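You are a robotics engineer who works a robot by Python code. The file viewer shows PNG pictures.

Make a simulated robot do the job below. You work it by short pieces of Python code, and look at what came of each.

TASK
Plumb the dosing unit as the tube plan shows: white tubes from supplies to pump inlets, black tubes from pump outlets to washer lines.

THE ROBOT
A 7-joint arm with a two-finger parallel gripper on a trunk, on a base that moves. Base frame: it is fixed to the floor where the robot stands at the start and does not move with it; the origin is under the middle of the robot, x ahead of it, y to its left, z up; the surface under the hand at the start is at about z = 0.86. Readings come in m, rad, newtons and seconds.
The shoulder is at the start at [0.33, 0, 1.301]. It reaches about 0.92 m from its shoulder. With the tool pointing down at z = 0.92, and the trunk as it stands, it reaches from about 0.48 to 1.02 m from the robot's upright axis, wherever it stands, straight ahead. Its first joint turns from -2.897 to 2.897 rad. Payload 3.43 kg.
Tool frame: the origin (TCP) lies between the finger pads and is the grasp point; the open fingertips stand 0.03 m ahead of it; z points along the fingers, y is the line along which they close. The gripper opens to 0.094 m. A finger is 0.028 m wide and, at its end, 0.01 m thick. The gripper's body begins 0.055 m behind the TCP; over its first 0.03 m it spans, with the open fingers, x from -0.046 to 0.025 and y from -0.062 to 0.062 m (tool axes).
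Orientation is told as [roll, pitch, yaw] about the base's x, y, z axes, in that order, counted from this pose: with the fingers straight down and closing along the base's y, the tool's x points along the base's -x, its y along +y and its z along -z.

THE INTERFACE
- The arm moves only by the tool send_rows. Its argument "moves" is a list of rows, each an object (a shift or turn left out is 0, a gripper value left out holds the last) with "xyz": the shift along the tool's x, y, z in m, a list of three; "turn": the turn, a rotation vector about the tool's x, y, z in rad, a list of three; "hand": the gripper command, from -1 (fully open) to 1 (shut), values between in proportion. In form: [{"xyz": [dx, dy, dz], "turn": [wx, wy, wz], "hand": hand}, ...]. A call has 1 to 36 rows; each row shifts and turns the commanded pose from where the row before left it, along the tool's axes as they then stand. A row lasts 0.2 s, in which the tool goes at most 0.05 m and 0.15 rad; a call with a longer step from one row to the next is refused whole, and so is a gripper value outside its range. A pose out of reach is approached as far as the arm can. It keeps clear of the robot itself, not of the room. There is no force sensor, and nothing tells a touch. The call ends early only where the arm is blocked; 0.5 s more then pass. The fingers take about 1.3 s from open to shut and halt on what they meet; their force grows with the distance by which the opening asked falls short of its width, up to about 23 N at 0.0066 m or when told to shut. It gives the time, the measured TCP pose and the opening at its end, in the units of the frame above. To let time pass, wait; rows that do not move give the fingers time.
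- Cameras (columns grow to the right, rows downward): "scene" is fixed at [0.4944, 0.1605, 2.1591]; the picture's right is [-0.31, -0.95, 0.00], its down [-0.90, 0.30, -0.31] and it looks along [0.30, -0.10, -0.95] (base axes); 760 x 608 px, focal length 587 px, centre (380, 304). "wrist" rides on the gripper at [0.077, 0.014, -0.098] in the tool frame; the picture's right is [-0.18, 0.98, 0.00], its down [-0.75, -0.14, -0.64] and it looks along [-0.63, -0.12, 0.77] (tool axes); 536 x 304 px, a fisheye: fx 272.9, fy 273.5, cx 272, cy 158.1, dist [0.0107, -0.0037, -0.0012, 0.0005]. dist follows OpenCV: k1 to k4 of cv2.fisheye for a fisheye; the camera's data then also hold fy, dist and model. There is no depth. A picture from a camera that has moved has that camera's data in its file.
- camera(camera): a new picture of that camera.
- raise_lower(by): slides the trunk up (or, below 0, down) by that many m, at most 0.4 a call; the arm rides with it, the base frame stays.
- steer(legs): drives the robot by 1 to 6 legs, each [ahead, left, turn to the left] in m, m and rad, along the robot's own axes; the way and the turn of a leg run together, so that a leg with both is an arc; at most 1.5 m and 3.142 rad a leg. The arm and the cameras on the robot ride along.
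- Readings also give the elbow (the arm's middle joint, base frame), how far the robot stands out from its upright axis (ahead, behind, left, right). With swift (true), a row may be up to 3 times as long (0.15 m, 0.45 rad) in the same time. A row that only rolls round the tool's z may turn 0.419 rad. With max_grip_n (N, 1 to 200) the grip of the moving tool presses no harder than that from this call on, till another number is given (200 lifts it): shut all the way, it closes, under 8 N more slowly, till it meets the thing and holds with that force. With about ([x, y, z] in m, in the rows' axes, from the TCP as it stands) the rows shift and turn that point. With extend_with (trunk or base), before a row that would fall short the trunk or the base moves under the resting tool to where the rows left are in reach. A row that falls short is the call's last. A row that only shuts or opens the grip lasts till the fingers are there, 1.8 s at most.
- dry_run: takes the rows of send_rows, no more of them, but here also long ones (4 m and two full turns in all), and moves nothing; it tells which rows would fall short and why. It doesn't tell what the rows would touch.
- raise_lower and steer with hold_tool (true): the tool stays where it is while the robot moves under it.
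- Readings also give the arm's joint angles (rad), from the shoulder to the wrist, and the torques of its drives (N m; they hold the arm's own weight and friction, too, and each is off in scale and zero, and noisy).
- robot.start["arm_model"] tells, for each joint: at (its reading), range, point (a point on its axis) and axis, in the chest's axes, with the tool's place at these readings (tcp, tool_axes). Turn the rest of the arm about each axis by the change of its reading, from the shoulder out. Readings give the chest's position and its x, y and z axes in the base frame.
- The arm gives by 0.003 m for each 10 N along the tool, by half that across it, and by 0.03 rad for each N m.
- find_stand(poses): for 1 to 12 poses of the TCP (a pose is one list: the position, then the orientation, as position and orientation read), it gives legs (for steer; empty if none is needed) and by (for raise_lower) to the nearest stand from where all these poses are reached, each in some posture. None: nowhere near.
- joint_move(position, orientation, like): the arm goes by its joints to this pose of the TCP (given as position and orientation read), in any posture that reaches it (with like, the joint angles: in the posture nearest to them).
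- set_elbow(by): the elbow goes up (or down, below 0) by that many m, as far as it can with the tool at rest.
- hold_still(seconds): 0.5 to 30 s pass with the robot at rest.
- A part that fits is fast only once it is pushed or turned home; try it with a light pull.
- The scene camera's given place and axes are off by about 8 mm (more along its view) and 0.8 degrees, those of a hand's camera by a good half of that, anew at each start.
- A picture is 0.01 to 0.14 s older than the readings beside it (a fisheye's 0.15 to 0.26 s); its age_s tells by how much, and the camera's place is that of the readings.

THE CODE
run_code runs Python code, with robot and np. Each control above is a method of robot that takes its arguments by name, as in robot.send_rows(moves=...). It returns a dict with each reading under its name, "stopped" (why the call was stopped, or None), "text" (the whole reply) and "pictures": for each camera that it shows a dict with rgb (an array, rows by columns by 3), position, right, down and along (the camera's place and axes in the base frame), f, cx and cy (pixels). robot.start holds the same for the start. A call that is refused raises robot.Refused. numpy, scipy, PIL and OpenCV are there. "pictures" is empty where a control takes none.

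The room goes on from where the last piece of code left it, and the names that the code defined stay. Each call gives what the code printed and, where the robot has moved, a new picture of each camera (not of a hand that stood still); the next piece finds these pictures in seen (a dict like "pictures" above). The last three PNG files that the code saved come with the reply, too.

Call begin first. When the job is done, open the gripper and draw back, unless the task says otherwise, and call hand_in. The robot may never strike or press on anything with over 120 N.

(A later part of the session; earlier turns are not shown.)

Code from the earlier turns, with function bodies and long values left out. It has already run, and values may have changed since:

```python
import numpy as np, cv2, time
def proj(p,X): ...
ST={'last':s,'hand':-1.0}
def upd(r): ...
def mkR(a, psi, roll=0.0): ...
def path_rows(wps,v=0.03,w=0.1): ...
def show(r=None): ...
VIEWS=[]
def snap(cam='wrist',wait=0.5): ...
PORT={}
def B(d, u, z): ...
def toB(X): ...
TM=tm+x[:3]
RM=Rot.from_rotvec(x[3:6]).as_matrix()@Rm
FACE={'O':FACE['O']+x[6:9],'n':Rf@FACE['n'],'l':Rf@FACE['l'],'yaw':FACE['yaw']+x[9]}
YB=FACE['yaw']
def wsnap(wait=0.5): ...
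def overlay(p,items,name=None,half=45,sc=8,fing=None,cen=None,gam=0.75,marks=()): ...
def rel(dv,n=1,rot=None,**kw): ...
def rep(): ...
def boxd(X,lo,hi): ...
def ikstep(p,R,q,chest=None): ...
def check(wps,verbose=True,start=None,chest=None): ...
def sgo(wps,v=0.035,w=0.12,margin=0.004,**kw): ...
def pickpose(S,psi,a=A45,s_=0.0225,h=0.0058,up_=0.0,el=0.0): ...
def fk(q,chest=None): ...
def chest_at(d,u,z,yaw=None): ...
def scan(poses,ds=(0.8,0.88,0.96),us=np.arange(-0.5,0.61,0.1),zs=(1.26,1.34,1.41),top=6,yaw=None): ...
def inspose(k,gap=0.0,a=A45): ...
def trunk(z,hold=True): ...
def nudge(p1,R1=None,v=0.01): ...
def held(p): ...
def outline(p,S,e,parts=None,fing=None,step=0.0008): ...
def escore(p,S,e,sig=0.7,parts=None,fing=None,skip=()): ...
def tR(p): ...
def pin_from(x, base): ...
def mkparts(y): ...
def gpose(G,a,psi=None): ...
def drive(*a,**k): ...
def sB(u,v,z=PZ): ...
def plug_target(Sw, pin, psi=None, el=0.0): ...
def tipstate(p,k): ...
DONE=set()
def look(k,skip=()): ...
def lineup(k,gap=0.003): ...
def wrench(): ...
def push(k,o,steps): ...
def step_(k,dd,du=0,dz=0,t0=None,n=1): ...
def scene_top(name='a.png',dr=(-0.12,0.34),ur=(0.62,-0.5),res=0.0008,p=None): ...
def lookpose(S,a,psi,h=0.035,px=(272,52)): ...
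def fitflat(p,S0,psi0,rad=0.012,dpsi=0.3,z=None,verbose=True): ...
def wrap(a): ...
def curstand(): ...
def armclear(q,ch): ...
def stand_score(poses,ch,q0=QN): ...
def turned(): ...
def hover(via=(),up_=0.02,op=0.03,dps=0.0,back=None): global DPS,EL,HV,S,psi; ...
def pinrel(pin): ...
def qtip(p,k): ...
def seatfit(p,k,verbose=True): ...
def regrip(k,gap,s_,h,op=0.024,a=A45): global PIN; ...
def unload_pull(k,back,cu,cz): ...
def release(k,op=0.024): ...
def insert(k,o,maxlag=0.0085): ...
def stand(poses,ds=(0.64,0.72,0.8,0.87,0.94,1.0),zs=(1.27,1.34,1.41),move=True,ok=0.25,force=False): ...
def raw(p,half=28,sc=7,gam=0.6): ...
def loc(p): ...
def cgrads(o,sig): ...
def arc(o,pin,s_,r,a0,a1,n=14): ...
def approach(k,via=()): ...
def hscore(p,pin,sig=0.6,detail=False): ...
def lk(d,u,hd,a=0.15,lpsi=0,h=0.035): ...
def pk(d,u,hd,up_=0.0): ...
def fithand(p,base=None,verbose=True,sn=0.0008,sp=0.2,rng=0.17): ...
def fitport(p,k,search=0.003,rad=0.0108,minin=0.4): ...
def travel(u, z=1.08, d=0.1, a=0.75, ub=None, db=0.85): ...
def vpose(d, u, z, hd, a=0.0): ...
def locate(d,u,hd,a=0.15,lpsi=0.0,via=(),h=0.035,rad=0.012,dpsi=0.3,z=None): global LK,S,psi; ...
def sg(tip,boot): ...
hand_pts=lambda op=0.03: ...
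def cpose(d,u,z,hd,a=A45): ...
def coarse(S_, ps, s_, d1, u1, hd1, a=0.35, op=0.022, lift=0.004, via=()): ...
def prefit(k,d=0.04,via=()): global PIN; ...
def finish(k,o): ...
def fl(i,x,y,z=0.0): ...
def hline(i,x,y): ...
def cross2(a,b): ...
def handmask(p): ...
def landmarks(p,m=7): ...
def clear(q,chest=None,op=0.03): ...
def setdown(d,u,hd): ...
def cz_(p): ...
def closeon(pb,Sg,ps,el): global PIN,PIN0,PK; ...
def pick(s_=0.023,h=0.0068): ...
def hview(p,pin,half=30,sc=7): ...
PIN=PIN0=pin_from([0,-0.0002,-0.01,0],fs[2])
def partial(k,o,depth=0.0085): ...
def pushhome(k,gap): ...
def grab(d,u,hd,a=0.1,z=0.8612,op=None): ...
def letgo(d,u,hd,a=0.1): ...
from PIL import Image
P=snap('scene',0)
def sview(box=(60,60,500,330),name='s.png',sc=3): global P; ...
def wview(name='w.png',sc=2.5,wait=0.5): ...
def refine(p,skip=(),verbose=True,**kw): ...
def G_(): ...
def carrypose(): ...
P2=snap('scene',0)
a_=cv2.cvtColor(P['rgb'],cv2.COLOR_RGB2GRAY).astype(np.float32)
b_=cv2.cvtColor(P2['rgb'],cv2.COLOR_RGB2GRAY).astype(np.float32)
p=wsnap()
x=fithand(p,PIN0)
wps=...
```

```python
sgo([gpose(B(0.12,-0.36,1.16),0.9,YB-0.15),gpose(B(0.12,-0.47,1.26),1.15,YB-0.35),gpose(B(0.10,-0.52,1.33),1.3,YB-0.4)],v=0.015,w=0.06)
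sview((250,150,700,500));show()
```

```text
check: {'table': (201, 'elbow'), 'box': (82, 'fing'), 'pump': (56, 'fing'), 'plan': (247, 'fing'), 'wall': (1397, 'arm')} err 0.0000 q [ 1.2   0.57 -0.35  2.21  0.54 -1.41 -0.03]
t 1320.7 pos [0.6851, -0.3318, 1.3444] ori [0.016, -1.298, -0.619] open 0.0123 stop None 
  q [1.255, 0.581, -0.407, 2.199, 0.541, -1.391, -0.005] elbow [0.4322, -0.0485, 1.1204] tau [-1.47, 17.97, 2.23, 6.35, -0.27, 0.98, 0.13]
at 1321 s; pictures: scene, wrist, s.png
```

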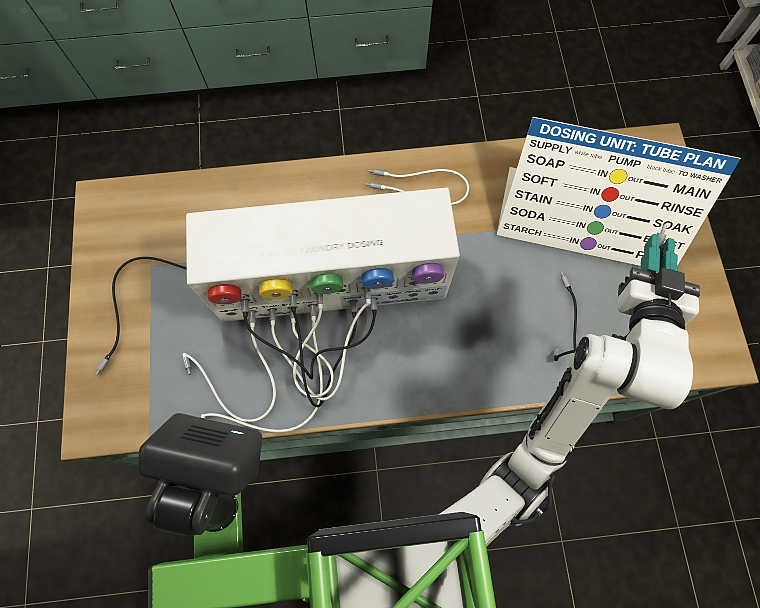

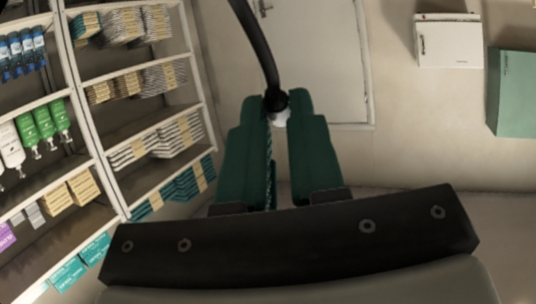

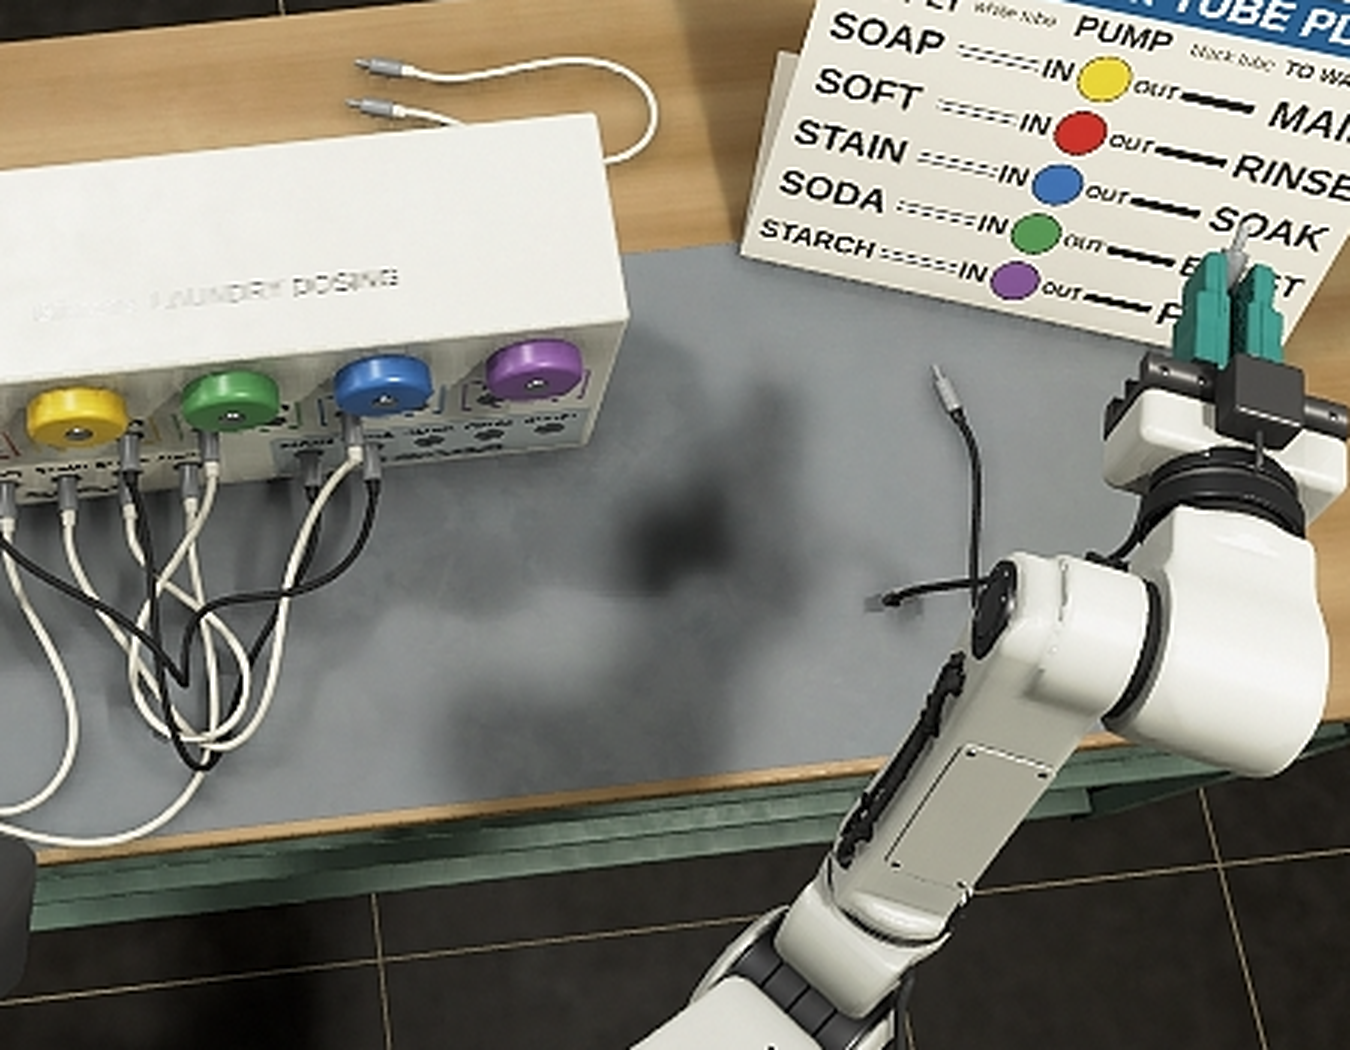

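```python
sgo([gpose(B(0.11,-0.42,1.305),1.25,YB-0.25),gpose(B(0.12,-0.33,1.26),1.1,YB-0.05)],v=0.012,w=0.06)
sview((250,150,700,500),name='s0.png')
sgo([gpose(B(0.12,-0.25,1.18),0.9,YB+0.1)],v=0.012,w=0.06)
sview((250,150,700,500));show()
```

```text
check: {'table': (207, 'elbow'), 'box': (178, 'fing'), 'pump': (183, 'fing'), 'plan': (268, 'fing'), 'wall': (1524, 'arm')} err 0.0016 q [ 1.24  0.35 -0.53  2.57  0.69 -1.73 -0.03]
check: {'table': (326, 'cam'), 'box': (122, 'fing'), 'pump': (115, 'fing'), 'plan': (285, 'fing'), 'wall': (1561, 'arm')} err 0.0000 q [ 1.79  1.71 -2.19  2.5   0.08 -0.61  1.43]
t 1334.4 pos [0.7246, -0.0713, 1.2052] ori [0.008, -0.899, -0.11] open 0.0123 stop None 
  q [1.791, 1.712, -2.173, 2.513, 0.099, -0.613, 1.431] elbow [0.2681, -0.173, 1.4418] tau [-1.59, 14.46, 7.82, 3.33, -0.79, -0.02, 0.12]
at 1334 s; pictures: scene, wrist, s0.png, s.png
```

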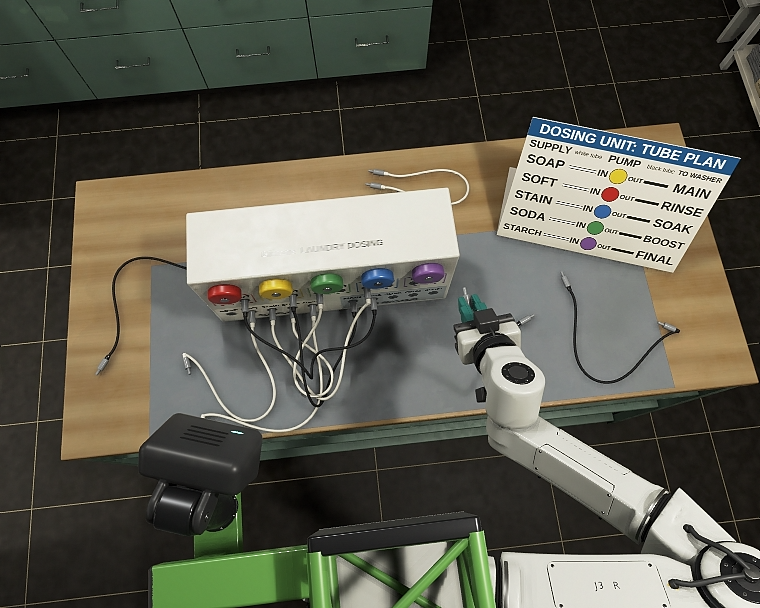

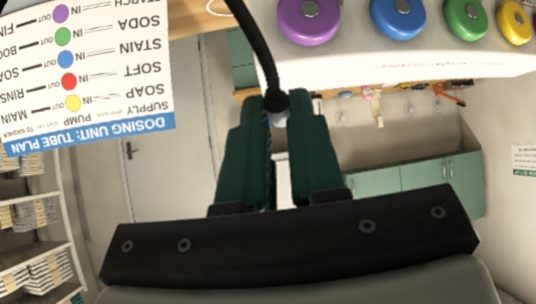

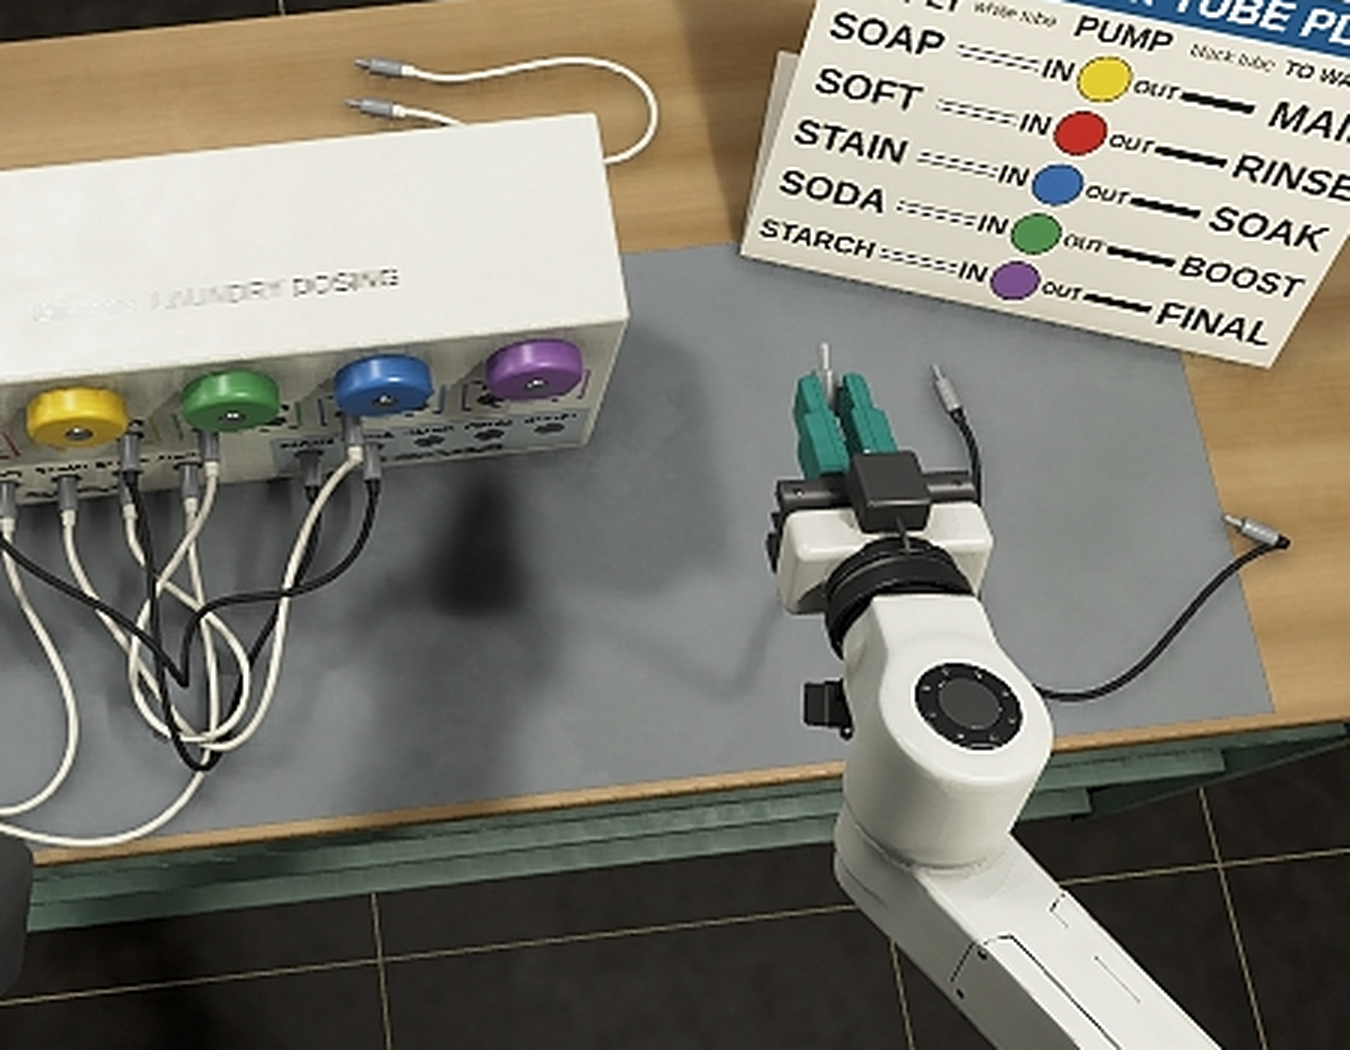

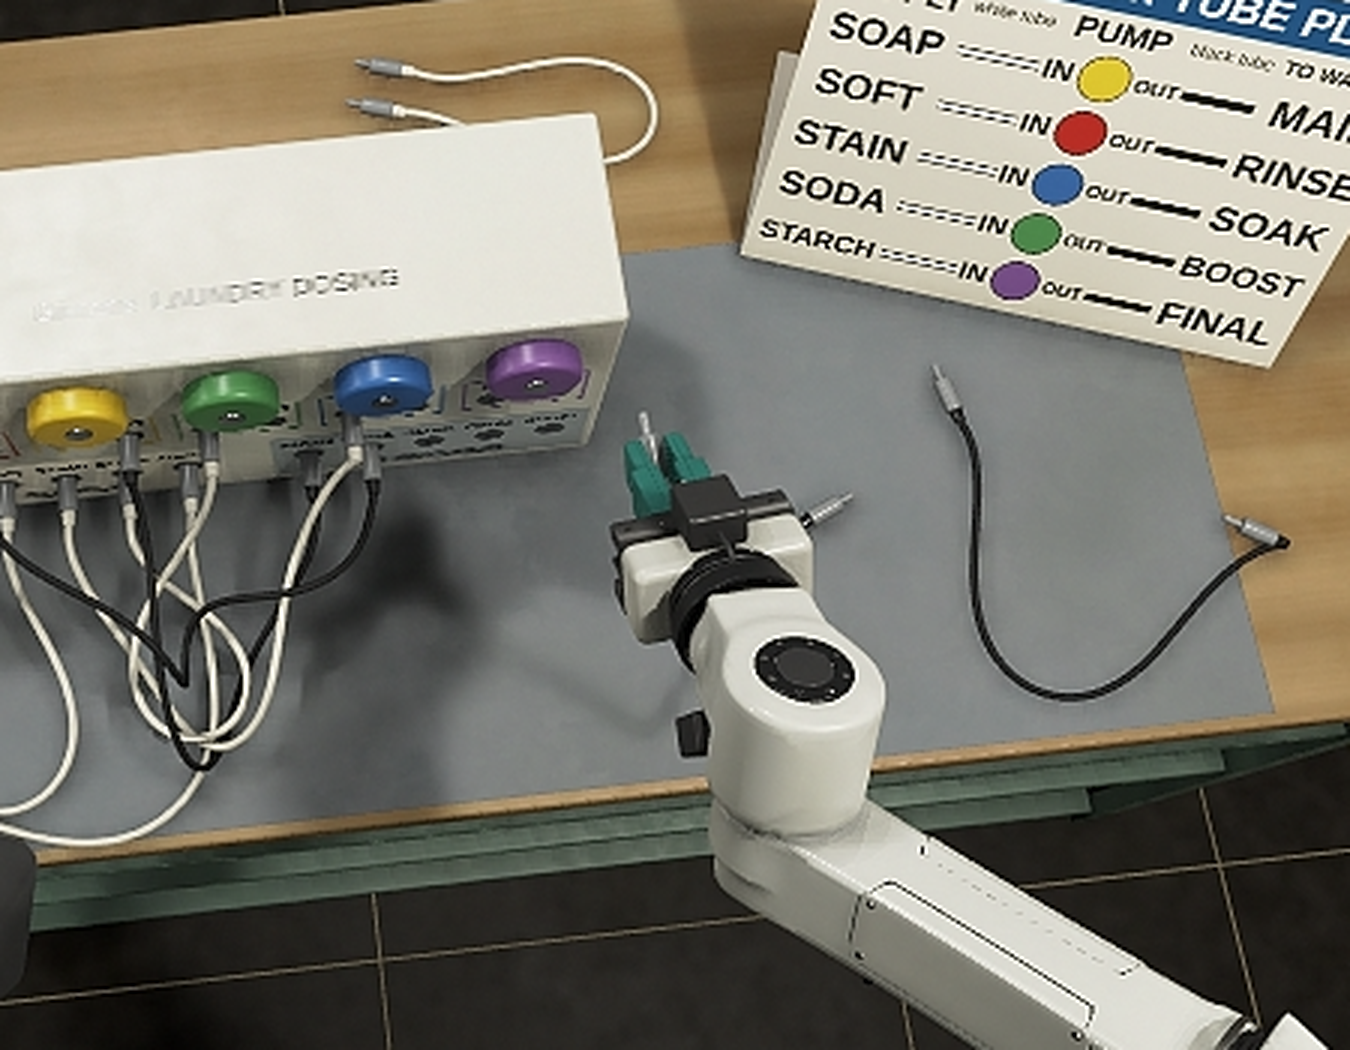

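```python
sgo([gpose(B(0.09,-0.23,1.04),0.75,YB)],v=0.012,w=0.06)
for i in range(3):
    upd(robot.set_elbow(by=-0.15));print(ST['last']['elbow'],ST['last']['joint angles'],ST['last']['stopped'])
sview((250,150,700,500));show()
```

```text
check: {'table': (208, 'cam'), 'box': (69, 'fing'), 'pump': (43, 'fing'), 'plan': (265, 'fing'), 'wall': (1539, 'arm')} err 0.0000 q [ 1.57  1.42 -2.33  2.28  0.08 -0.83  1.41]
[0.297, -0.1139, 1.1964] [1.778, 1.019, -2.122, 2.325, 0.278, -1.058, 0.831] None
[0.3484, 0.0778, 1.0486] [2.07, 0.316, -1.923, 2.33, 0.295, -1.438, 0.073] None
[0.3589, 0.0912, 1.0468] [2.101, 0.257, -1.92, 2.328, 0.283, -1.466, 0.014] None
t 1342.0 pos [0.7618, -0.0597, 1.0647] ori [-0.011, -0.749, -0.192] open 0.0123 stop None 
  q [2.101, 0.257, -1.92, 2.328, 0.283, -1.468, 0.012] elbow [0.3589, 0.0912, 1.0468] tau [-1.63, 1.71, 2.5, 8.65, -0.59, 0.64, 0.13]
at 1342 s; pictures: scene, wrist, s.png
```

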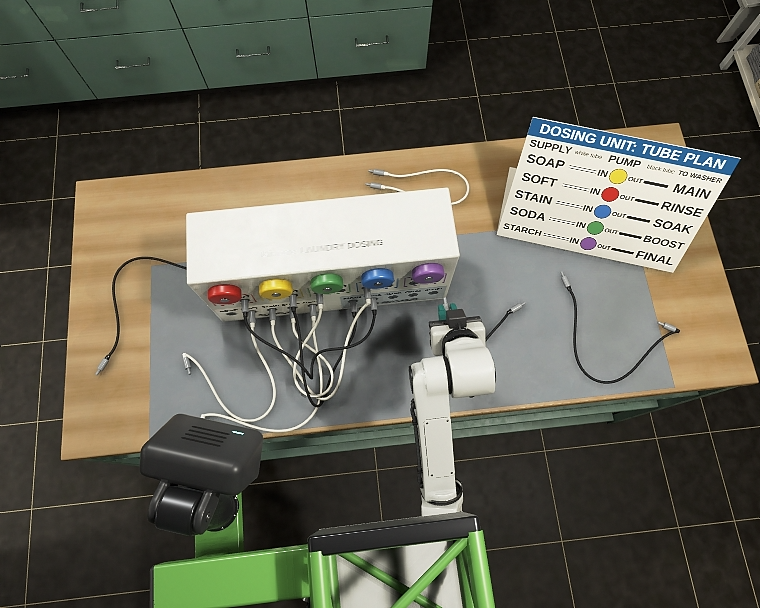

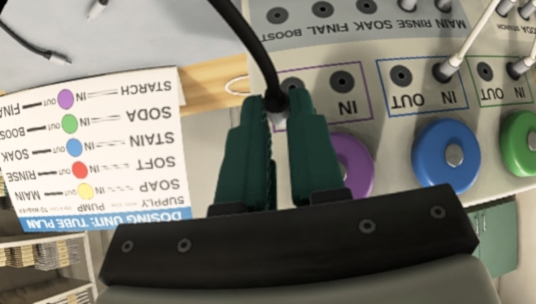

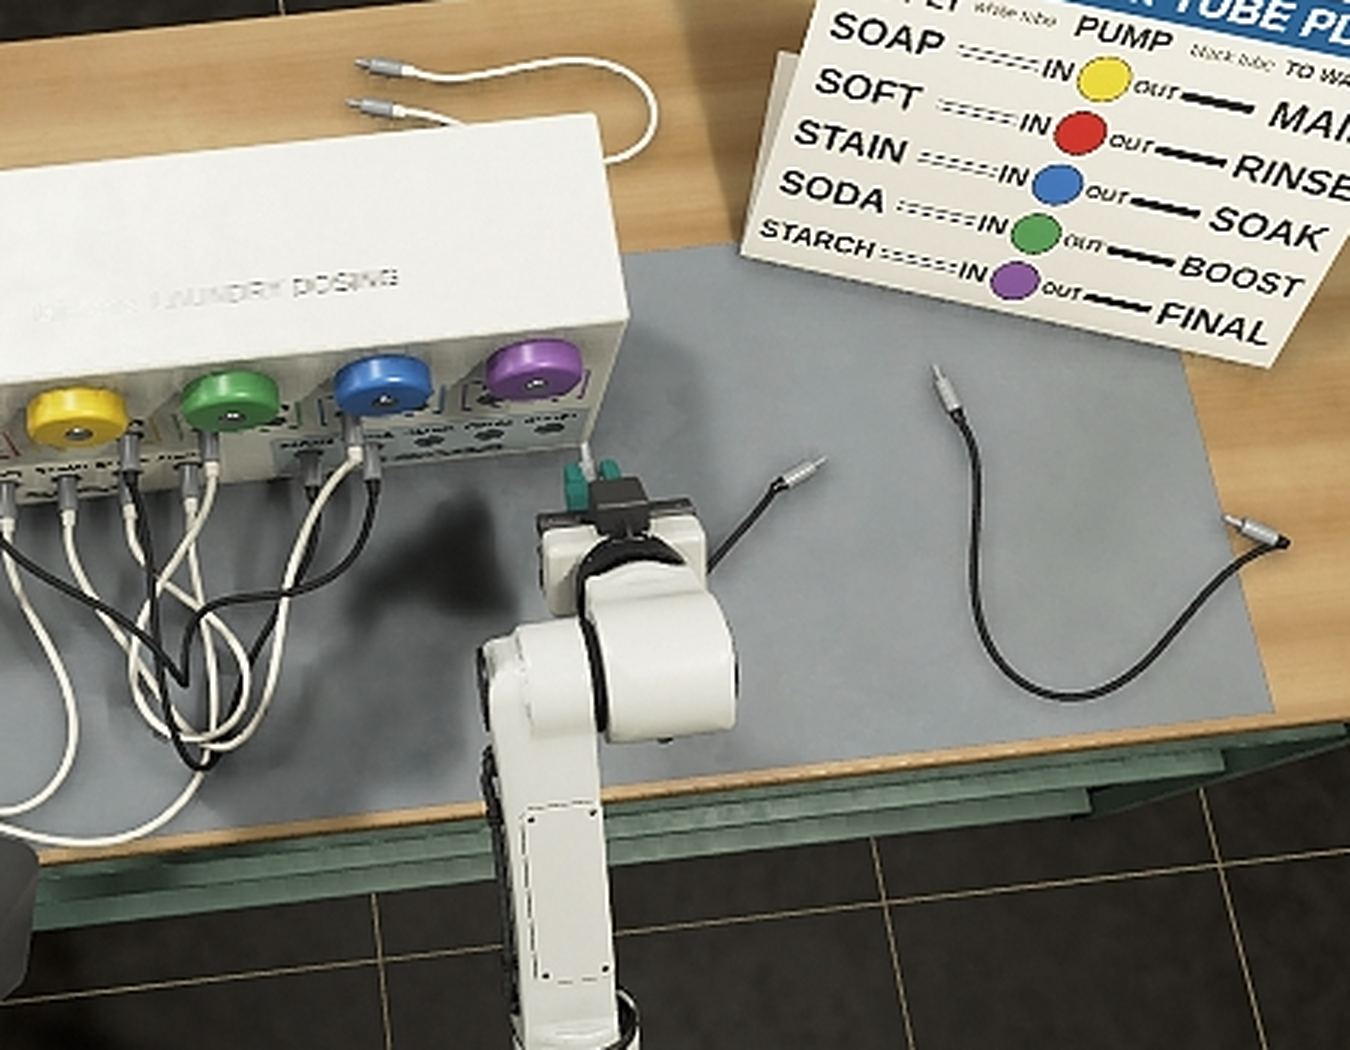

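```python
sgo([gpose(B(0.07,-0.225,0.99),0.78,YB)],v=0.012,w=0.06)
drive(0.85,-0.2);show()
o=approach('BOOST');show()
```

```text
check: {'table': (154, 'cam'), 'box': (50, 'fing'), 'pump': (36, 'fing'), 'plan': (252, 'fing'), 'wall': (1466, 'arm')} err 0.0001 q [ 2.2   0.27 -2.08  2.19  0.25 -1.26  0.02]
base [ 0.0324  0.1217 -0.192 ] in B [ 0.8507 -0.1988] rel yaw 0.008 chest [ 0.5208 -0.2011  1.4063] out [0.801, 0.45, 0.303, 0.346] None
t 1346.6 pos [0.7811, -0.0589, 1.0149] ori [0.007, -0.781, -0.201] open 0.0123 stop None 
  q [2.185, 0.248, -2.431, 2.206, -0.07, -1.269, 0.328] elbow [0.3266, -0.007, 1.0367] tau [-1.58, -2.86, 2.04, 9.31, -0.83, 0.65, 0.08]
check: {'table': (133, 'cam'), 'box': (43, 'fing'), 'pump': (55, 'fing2'), 'plan': (246, 'fing'), 'wall': (1535, 'arm')} err 0.0000 q [ 2.18  0.26 -2.44  2.14 -0.09 -1.2   0.35]
in hand: dy -0.21 dn -0.21 mm dpitch 0.3 dyaw -1.3 deg, scores [4.1 2.9 2.2 8.6] | shoulder ahead of corner 23.6, axis above corner 6.7 mm, pitch 0.5
check: {'table': (81, 'cam'), 'box': (27, 'fing'), 'pump': (49, 'motor'), 'plan': (234, 'fing'), 'wall': (1534, 'arm')} err 0.0000 q [ 2.11  0.26 -2.39  1.97 -0.08 -1.04  0.36]
  BOOST tip gap 10.6 du -0.92 dz -0.63 mm; axis yaw -0.0 pitch -0.0 deg; finger gap 28.2
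  BOOST tip gap 2.4 du 0.19 dz 0.99 mm; axis yaw -0.1 pitch 0.0 deg; finger gap 20.0
  BOOST tip gap 3.8 du -0.03 dz 0.05 mm; axis yaw -0.1 pitch 0.0 deg; finger gap 21.4
  ports used 14 corr [-0.1 -0.1  1.5  0.6 -0.4  0.3]
t 1353.6 pos [0.8095, -0.063, 0.9411] ori [-0.004, -0.775, -0.177] open 0.0123 stop None 
  q [1.934, 0.3, -2.26, 1.957, -0.075, -1.038, 0.436] elbow [0.3343, -0.0363, 1.0423] tau [-1.58, -0.38, 2.81, 9.66, -1.0, 0.58, 0.12]
at 1354 s; pictures: scene, wrist, b.png
```

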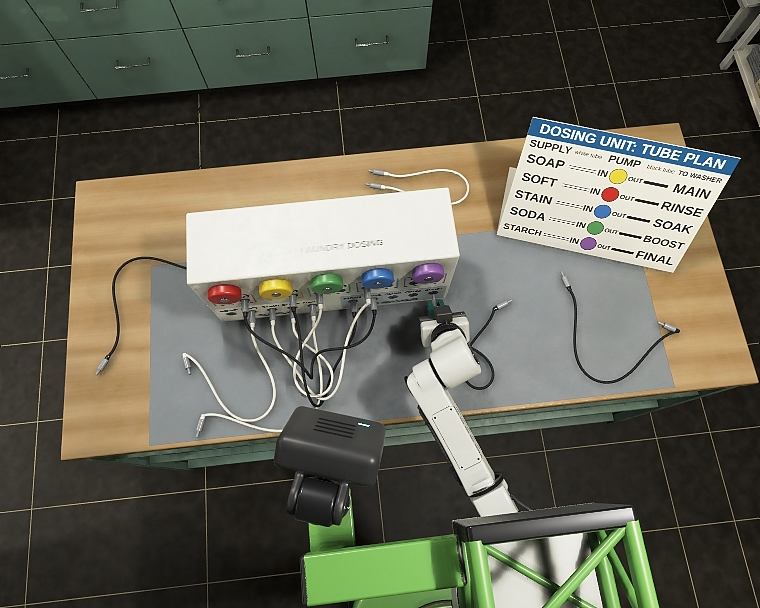

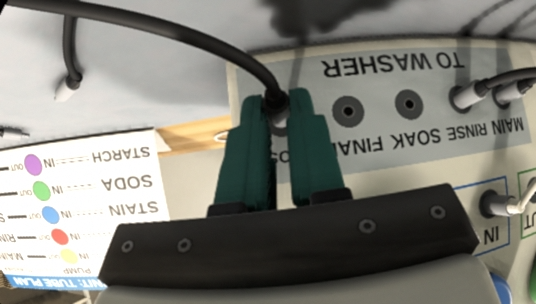

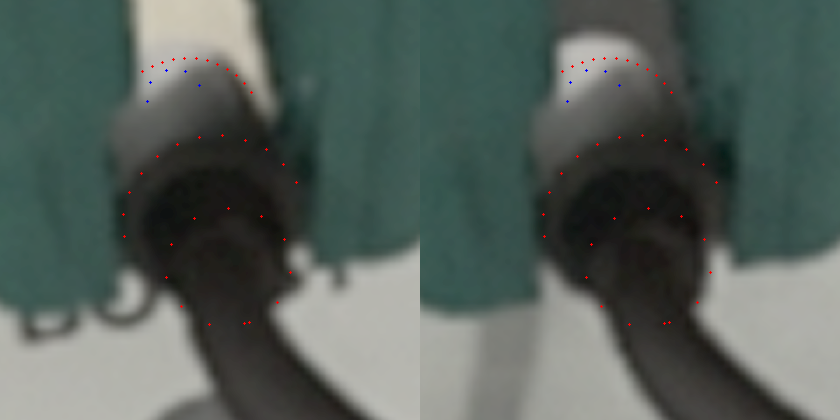

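```python
p=look('BOOST')
x1=fithand(p,PIN0)
x2=fithand(p,PIN0,sn=0.001,sp=0.15,rng=0.2)
Image.fromarray(np.hstack([hview(p,x1),hview(p,x2)])).save('b.png')
```

```text
in hand: dy 0.15 dn 0.54 mm dpitch 4.7 dyaw -0.0 deg, scores [6.4 3.4 1.7 8.4] | shoulder ahead of corner 24.2, axis above corner 7.1 mm, pitch 4.9
in hand: dy 0.16 dn 0.60 mm dpitch 4.6 dyaw 0.1 deg, scores [6.4 3.5 1.4 8.5] | shoulder ahead of corner 24.1, axis above corner 7.2 mm, pitch 4.8
at 1354 s; pictures: scene, wrist, b.png
```

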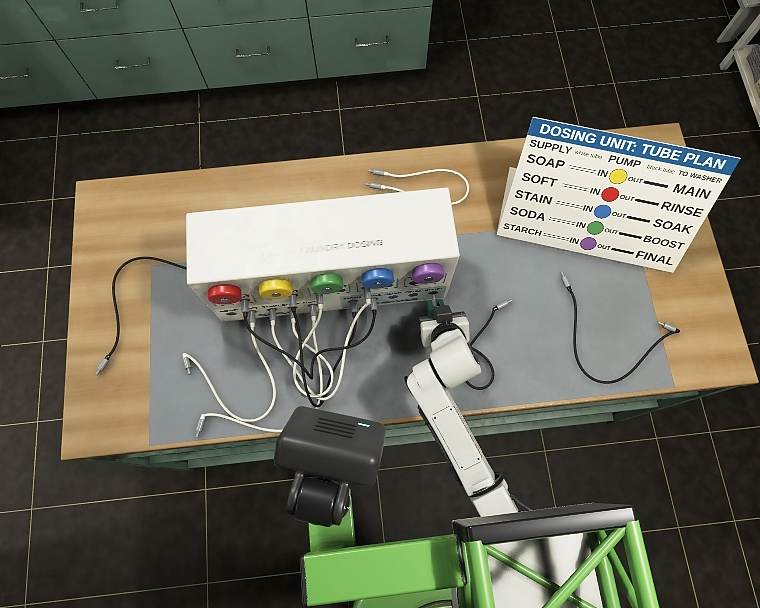

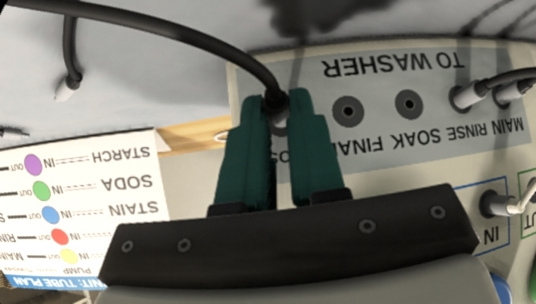

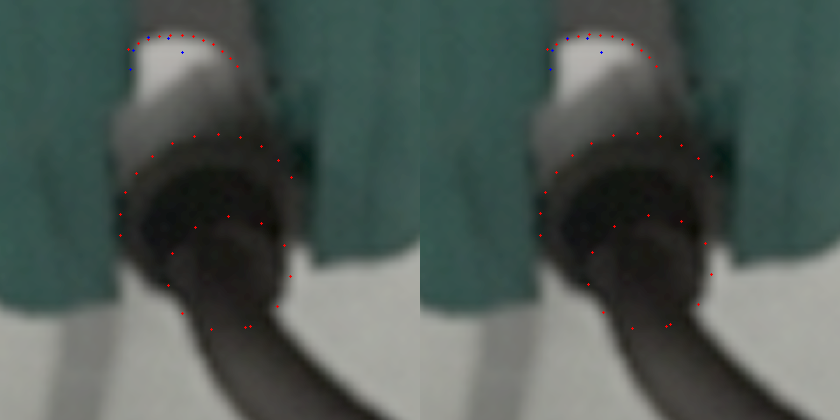

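```python
PIN=x1
pf,o=lineup('BOOST');Image.fromarray(hview(pf,PIN)).save('b.png')
print(finish('BOOST',o));show()
```

```text
check: {'table': (92, 'cam'), 'box': (26, 'fing'), 'pump': (42, 'motor'), 'plan': (233, 'fing'), 'wall': (1535, 'arm')} err 0.0000 q [ 1.92  0.25 -2.22  1.97 -0.05 -1.16  0.39]
  BOOST tip gap 9.7 du -0.45 dz 0.74 mm; axis yaw -0.0 pitch -0.1 deg; finger gap 26.4
  BOOST tip gap 3.6 du 0.93 dz 0.16 mm; axis yaw -0.0 pitch -0.1 deg; finger gap 20.3
  BOOST tip gap 2.7 du -0.14 dz -0.23 mm; axis yaw -0.1 pitch -0.1 deg; finger gap 19.4
  ports used 16 corr [-0.1 -0.8  0.2  0.1 -0.   0.1]
BOOST cmd/real: 2.5/2.5(-1N) 5.0/2.8(5N) 7.5/5.8(6N) 10.0/8.7(5N) 11.5/9.1(7N) 13.0/9.5(10N) 14.5/10.6(13N) 16.0/11.3(14N) 17.5/12.6(14N) 19.0/14.7(14N) 20.5/15.5(15N) 22.0/15.7(18N) | du -0.1 dz -0.2 finger gap 0.8 finger near face
unloaded depth 15.8, pulled depth 15.7, pull 7 N
BOOST shoulder 0.3 mm from the face, yaw 0.4 pitch 0.5 score 4.13
check: {'table': (75, 'cam'), 'box': (5, 'fing'), 'pump': (33, 'motor'), 'plan': (217, 'fing'), 'wall': (1535, 'arm')} err 0.0000 q [ 1.91  0.23 -2.19  1.89 -0.09 -1.02  0.39]
opening 0.0126 shoulder ahead of corner 24.8, axis above corner 12.1 mm, pitch -0.0
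BOOST push home: 16.0/13.8(7N) 18.0/14.0(14N) 19.3/13.9(17N) 20.6/14.2(19N) 21.9/15.4(20N) 23.2/16.7(19N) 24.5/17.3(23N) 25.8/17.8(23N) | went 3.8 mm, finger gap 1.0
unloaded depth 17.6, pulled depth 17.5, pull 7 N
BOOST shoulder 1.4 mm from the face, yaw -0.2 pitch 0.7 score 4.15
True
t 1396.5 pos [0.7851, -0.0606, 0.9879] ori [0.002, -0.787, -0.205] open 0.024 stop None 
  q [1.979, 0.367, -2.332, 2.133, -0.089, -1.159, 0.504] elbow [0.3148, -0.0522, 1.0517] tau [-1.5, -0.31, 3.08, 9.33, -1.03, 0.57, 0.12]
at 1397 s; pictures: scene, wrist, b.png, a.png
```

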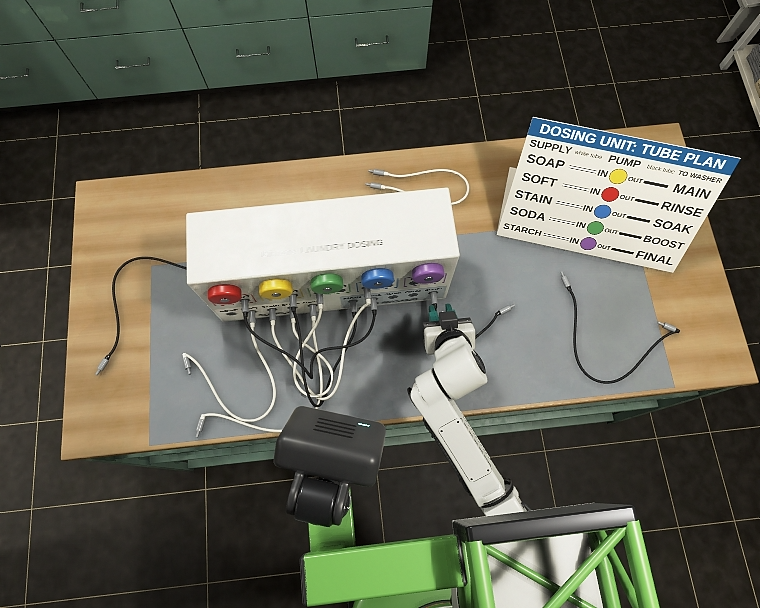

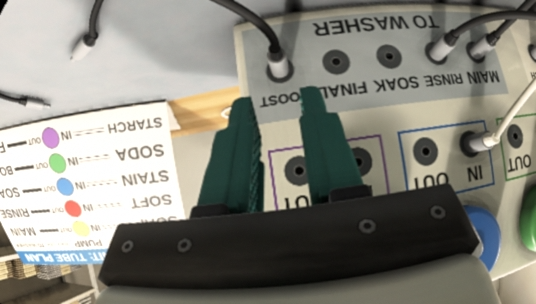

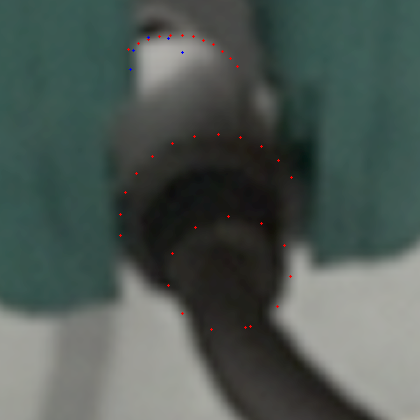

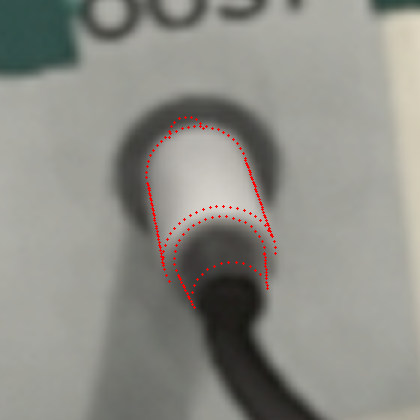

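```python
def campose(c,tgt,px=(272,50),roll=0.0):
    # tool pose with the camera at c and the target at pixel px, tool y level
    o=loc(VIEWS[-1]) if False else None
    v=np.array(tgt)-c;v/=np.linalg.norm(v)
    best=None
    for ps in np.arctan2(v[1],v[0])+np.arange(-0.5,0.5,0.01):
        for a in np.arange(-0.6,1.5,0.01):
            R=mkR(a,ps,roll);w=(R@RM).T@v
            th=np.arccos(w[2]);ph=np.arctan2(w[1],w[0]);uv=np.array([272+273*th*np.cos(ph),158+273*th*np.sin(ph)])
            e=np.linalg.norm(uv-px)
            if best is None or e<best[0]: best=(e,a,ps,R)
    e,a,ps,R=best;print('a %.2f hd %.0f'%(a,np.degrees(ps-YB)));return c-R@TM,R
cp=campose(B(0.06,-0.40,0.96),B(0.005,*PORT['BOOST']),px=(330,50));print(toB(cp[0]))
check([gpose(B(0.09,-0.30,1.0),0.78,YB+0.5),cp])
```

```text
a 1.01 hd 63
[-0.0047 -0.2937  0.9708]
check: {'table': (78, 'cam'), 'box': (2, 'fing'), 'pump': (59, 'fing'), 'plan': (117, 'body'), 'wall': (1550, 'arm')} err 0.0000 q [ 1.3   0.9  -1.61  1.52  1.8  -0.93 -1.18]
at 1397 s; pictures: none, as the robot has not moved
```

```python
cp=campose(B(0.055,-0.39,0.97),B(0.005,*PORT['BOOST']),px=(160,45));print(toB(cp[0]))
wps=[gpose(B(0.09,-0.30,1.0),0.78,YB+0.5),cp]
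check(wps);print(robot.dry_run(moves=path_rows(wps,0.035,0.12)[:36])['text'])
```

```text
a 1.06 hd 99
[ 0.0653 -0.2667  0.987 ]
check: {'table': (87, 'cam'), 'box': (29, 'body'), 'pump': (48, 'fing2'), 'plan': (110, 'wrist'), 'wall': (1550, 'arm')} err 0.0000 q [ 1.16  0.97 -1.56  1.38  2.05 -1.44 -1.61]
every row is in reach
at 1397 s; pictures: scene, wrist
```

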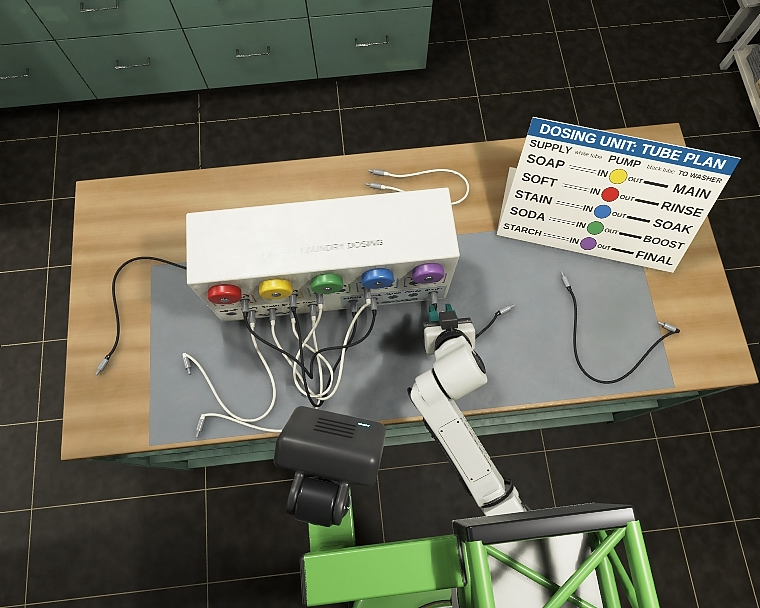

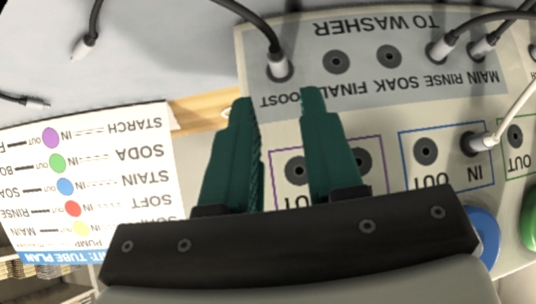

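```python
cp=campose(B(0.05,-0.34,0.985),B(0.005,*PORT['BOOST']),px=(160,45));print(toB(cp[0]))
sgo([gpose(B(0.09,-0.28,1.0),0.78,YB+0.7),cp],v=0.03)
p=refine(wsnap(),skip=DONE)
for k in ('BOOST','RINSE','MAIN','bI'):
    try: seatfit(p,k)
    except Exception as e: print(k,e)
Image.fromarray(np.hstack([overlay(p,[],cen=proj(p,B(0.012,*PORT['BOOST']))[0],half=40,sc=8),overlay(p,[(B(0,*PORT['BOOST']),FACE['n'])],half=40,sc=8)])).save('a.png')
Image.fromarray(p['rgb'][::-1,::-1]).resize((1340,760),Image.LANCZOS).save('w.png')
```

```text
a 0.84 hd 97
[ 0.0543 -0.2156  0.9747]
check: {'table': (105, 'cam'), 'box': (-12, 'body'), 'pump': (4, 'motor'), 'plan': (136, 'wrist'), 'wall': (1525, 'arm')} err 0.0000 q [ 1.14  1.   -1.68  1.6   1.81 -1.21 -1.34]
Traceback (most recent call last):
  File "code146", line 2, in <module>
    sgo([gpose(B(0.09,-0.28,1.0),0.78,YB+0.7),cp],v=0.03)
    ~~~^^^^^^^^^^^^^^^^^^^^^^^^^^^^^^^^^^^^^^^^^^^^^^^^^^
  File "code25", line 52, in sgo
    if m<margin: raise RuntimeError('too close')
                 ^^^^^^^^^^^^^^^^^^^^^^^^^^^^^^^
RuntimeError: too close
at 1397 s; pictures: none, as the robot has not moved
```

```python
cp=campose(B(0.065,-0.36,0.975),B(0.005,*PORT['BOOST']),px=(150,45));print(toB(cp[0]))
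sgo([gpose(B(0.10,-0.28,1.0),0.78,YB+0.7),cp],v=0.03,margin=0.008)
p=refine(wsnap(),skip=DONE)
for k in ('BOOST','RINSE','MAIN','bI'):
    try: seatfit(p,k)
    except Exception as e: print(k,e)
Image.fromarray(np.hstack([overlay(p,[],cen=proj(p,B(0.012,*PORT['BOOST']))[0],half=40,sc=8),overlay(p,[(B(0,*PORT['BOOST']),FACE['n'])],half=40,sc=8)])).save('a.png')
Image.fromarray(p['rgb'][::-1,::-1]).resize((1340,760),Image.LANCZOS).save('w.png')
```

```text
a 0.99 hd 94
[ 0.0637 -0.2354  0.9833]
check: {'table': (93, 'cam'), 'box': (1, 'body'), 'pump': (27, 'motor'), 'plan': (137, 'wrist'), 'wall': (1545, 'arm')} err 0.0000 q [ 1.21  0.97 -1.65  1.55  1.95 -1.26 -1.45]
Traceback (most recent call last):
  File "code147", line 2, in <module>
    sgo([gpose(B(0.10,-0.28,1.0),0.78,YB+0.7),cp],v=0.03,margin=0.008)
    ~~~^^^^^^^^^^^^^^^^^^^^^^^^^^^^^^^^^^^^^^^^^^^^^^^^^^^^^^^^^^^^^^^
  File "code25", line 52, in sgo
    if m<margin: raise RuntimeError('too close')
                 ^^^^^^^^^^^^^^^^^^^^^^^^^^^^^^^
RuntimeError: too close
at 1397 s; pictures: none, as the robot has not moved
```

```python
cp=campose(B(0.06,-0.39,0.97),B(0.005,*PORT['BOOST']),px=(160,45));print(toB(cp[0]))
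sgo([gpose(B(0.09,-0.30,1.0),0.78,YB+0.5),cp],v=0.03,margin=0.008)
p=refine(wsnap(),skip=DONE)
for k in ('BOOST','RINSE','MAIN','bI'):
    try: seatfit(p,k)
    except Exception as e: print(k,e)
Image.fromarray(np.hstack([overlay(p,[],cen=proj(p,B(0.012,*PORT['BOOST']))[0],half=40,sc=8),overlay(p,[(B(0,*PORT['BOOST']),FACE['n'])],half=40,sc=8)])).save('a.png')
Image.fromarray(p['rgb'][::-1,::-1]).resize((1340,760),Image.LANCZOS).save('w.png')
```

```text
a 1.07 hd 98
[ 0.0669 -0.2666  0.9882]
check: {'table': (87, 'cam'), 'box': (31, 'body'), 'pump': (47, 'fing2'), 'plan': (115, 'wrist'), 'wall': (1550, 'arm')} err 0.0000 q [ 1.18  0.96 -1.57  1.4   2.05 -1.42 -1.6 ]
Traceback (most recent call last):
  File "code148", line 3, in <module>
    p=refine(wsnap(),skip=DONE)
             ~~~~~^^
  File "code19", line 16, in wsnap
    def wsnap(wait=0.5): return fix(snap('wrist',wait))
                                ~~~^^^^^^^^^^^^^^^^^^^^
  File "code19", line 12, in fix
    p['raw']=campose(p);t,R=src_avg(p);p['tcp'],p['R']=t,R
             ~~~~~~~^^^
TypeError: campose() missing 1 required positional argument: 'tgt'
at 1401 s; pictures: scene, wrist
```

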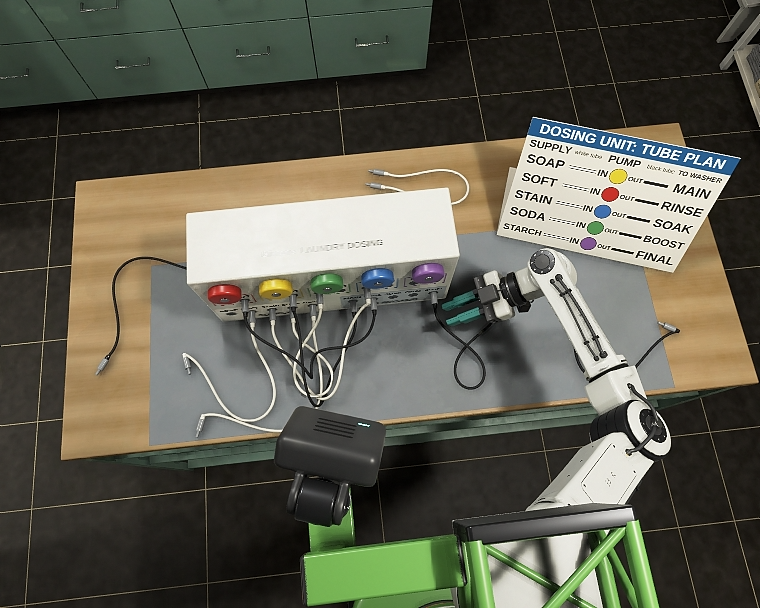

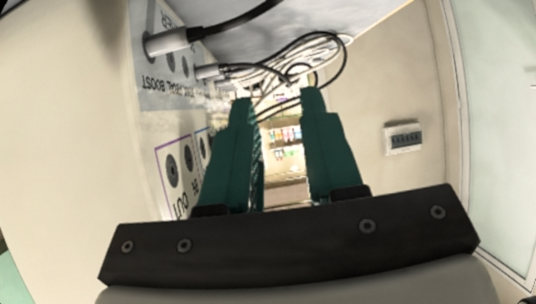

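```python
import linecache,re
aimpose=campose
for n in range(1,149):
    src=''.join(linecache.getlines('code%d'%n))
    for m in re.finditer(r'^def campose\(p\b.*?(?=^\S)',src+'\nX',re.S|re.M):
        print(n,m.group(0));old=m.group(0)
exec(old)
p=refine(wsnap(),skip=DONE)
for k in ('BOOST','RINSE','MAIN','bI'):
    try: seatfit(p,k)
    except Exception as e: print(k,e)
Image.fromarray(np.hstack([overlay(p,[],cen=proj(p,B(0.012,*PORT['BOOST']))[0],half=40,sc=8),overlay(p,[(B(0,*PORT['BOOST']),FACE['n'])],half=40,sc=8)])).save('a.png')
Image.fromarray(p['rgb'][::-1,::-1]).resize((1340,760),Image.LANCZOS).save('w.png')
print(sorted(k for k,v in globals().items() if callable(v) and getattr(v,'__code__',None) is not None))
```

```text
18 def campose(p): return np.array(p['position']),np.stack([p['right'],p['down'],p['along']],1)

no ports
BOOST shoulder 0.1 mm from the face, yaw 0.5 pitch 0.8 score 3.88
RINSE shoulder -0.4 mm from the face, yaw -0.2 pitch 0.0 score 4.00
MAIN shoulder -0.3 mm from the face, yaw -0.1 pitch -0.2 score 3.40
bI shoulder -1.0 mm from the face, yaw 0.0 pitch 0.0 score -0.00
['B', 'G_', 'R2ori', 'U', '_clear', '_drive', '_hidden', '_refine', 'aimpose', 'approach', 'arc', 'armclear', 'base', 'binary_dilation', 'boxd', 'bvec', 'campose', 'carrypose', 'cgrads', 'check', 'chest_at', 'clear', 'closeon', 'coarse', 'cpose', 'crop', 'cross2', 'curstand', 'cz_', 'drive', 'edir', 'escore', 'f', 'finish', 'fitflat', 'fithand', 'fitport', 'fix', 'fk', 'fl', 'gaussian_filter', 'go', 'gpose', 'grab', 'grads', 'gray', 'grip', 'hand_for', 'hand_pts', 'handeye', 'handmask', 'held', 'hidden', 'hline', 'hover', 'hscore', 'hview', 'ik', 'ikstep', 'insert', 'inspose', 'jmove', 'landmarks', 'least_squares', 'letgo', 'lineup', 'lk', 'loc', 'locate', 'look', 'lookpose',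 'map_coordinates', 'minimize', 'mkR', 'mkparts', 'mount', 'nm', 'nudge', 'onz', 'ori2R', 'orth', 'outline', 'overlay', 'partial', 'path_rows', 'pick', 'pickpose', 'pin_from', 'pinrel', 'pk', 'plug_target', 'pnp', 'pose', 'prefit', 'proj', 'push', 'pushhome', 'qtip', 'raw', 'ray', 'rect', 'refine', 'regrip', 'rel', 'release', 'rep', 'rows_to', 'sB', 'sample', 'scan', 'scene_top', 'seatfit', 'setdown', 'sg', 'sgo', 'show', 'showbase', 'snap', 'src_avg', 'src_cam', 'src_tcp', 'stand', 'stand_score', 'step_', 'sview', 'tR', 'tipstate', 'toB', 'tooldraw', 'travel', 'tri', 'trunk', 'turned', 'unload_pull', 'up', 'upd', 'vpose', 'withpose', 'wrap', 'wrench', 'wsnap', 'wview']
at 1401 s; pictures: scene, wrist, a.png, w.png
```

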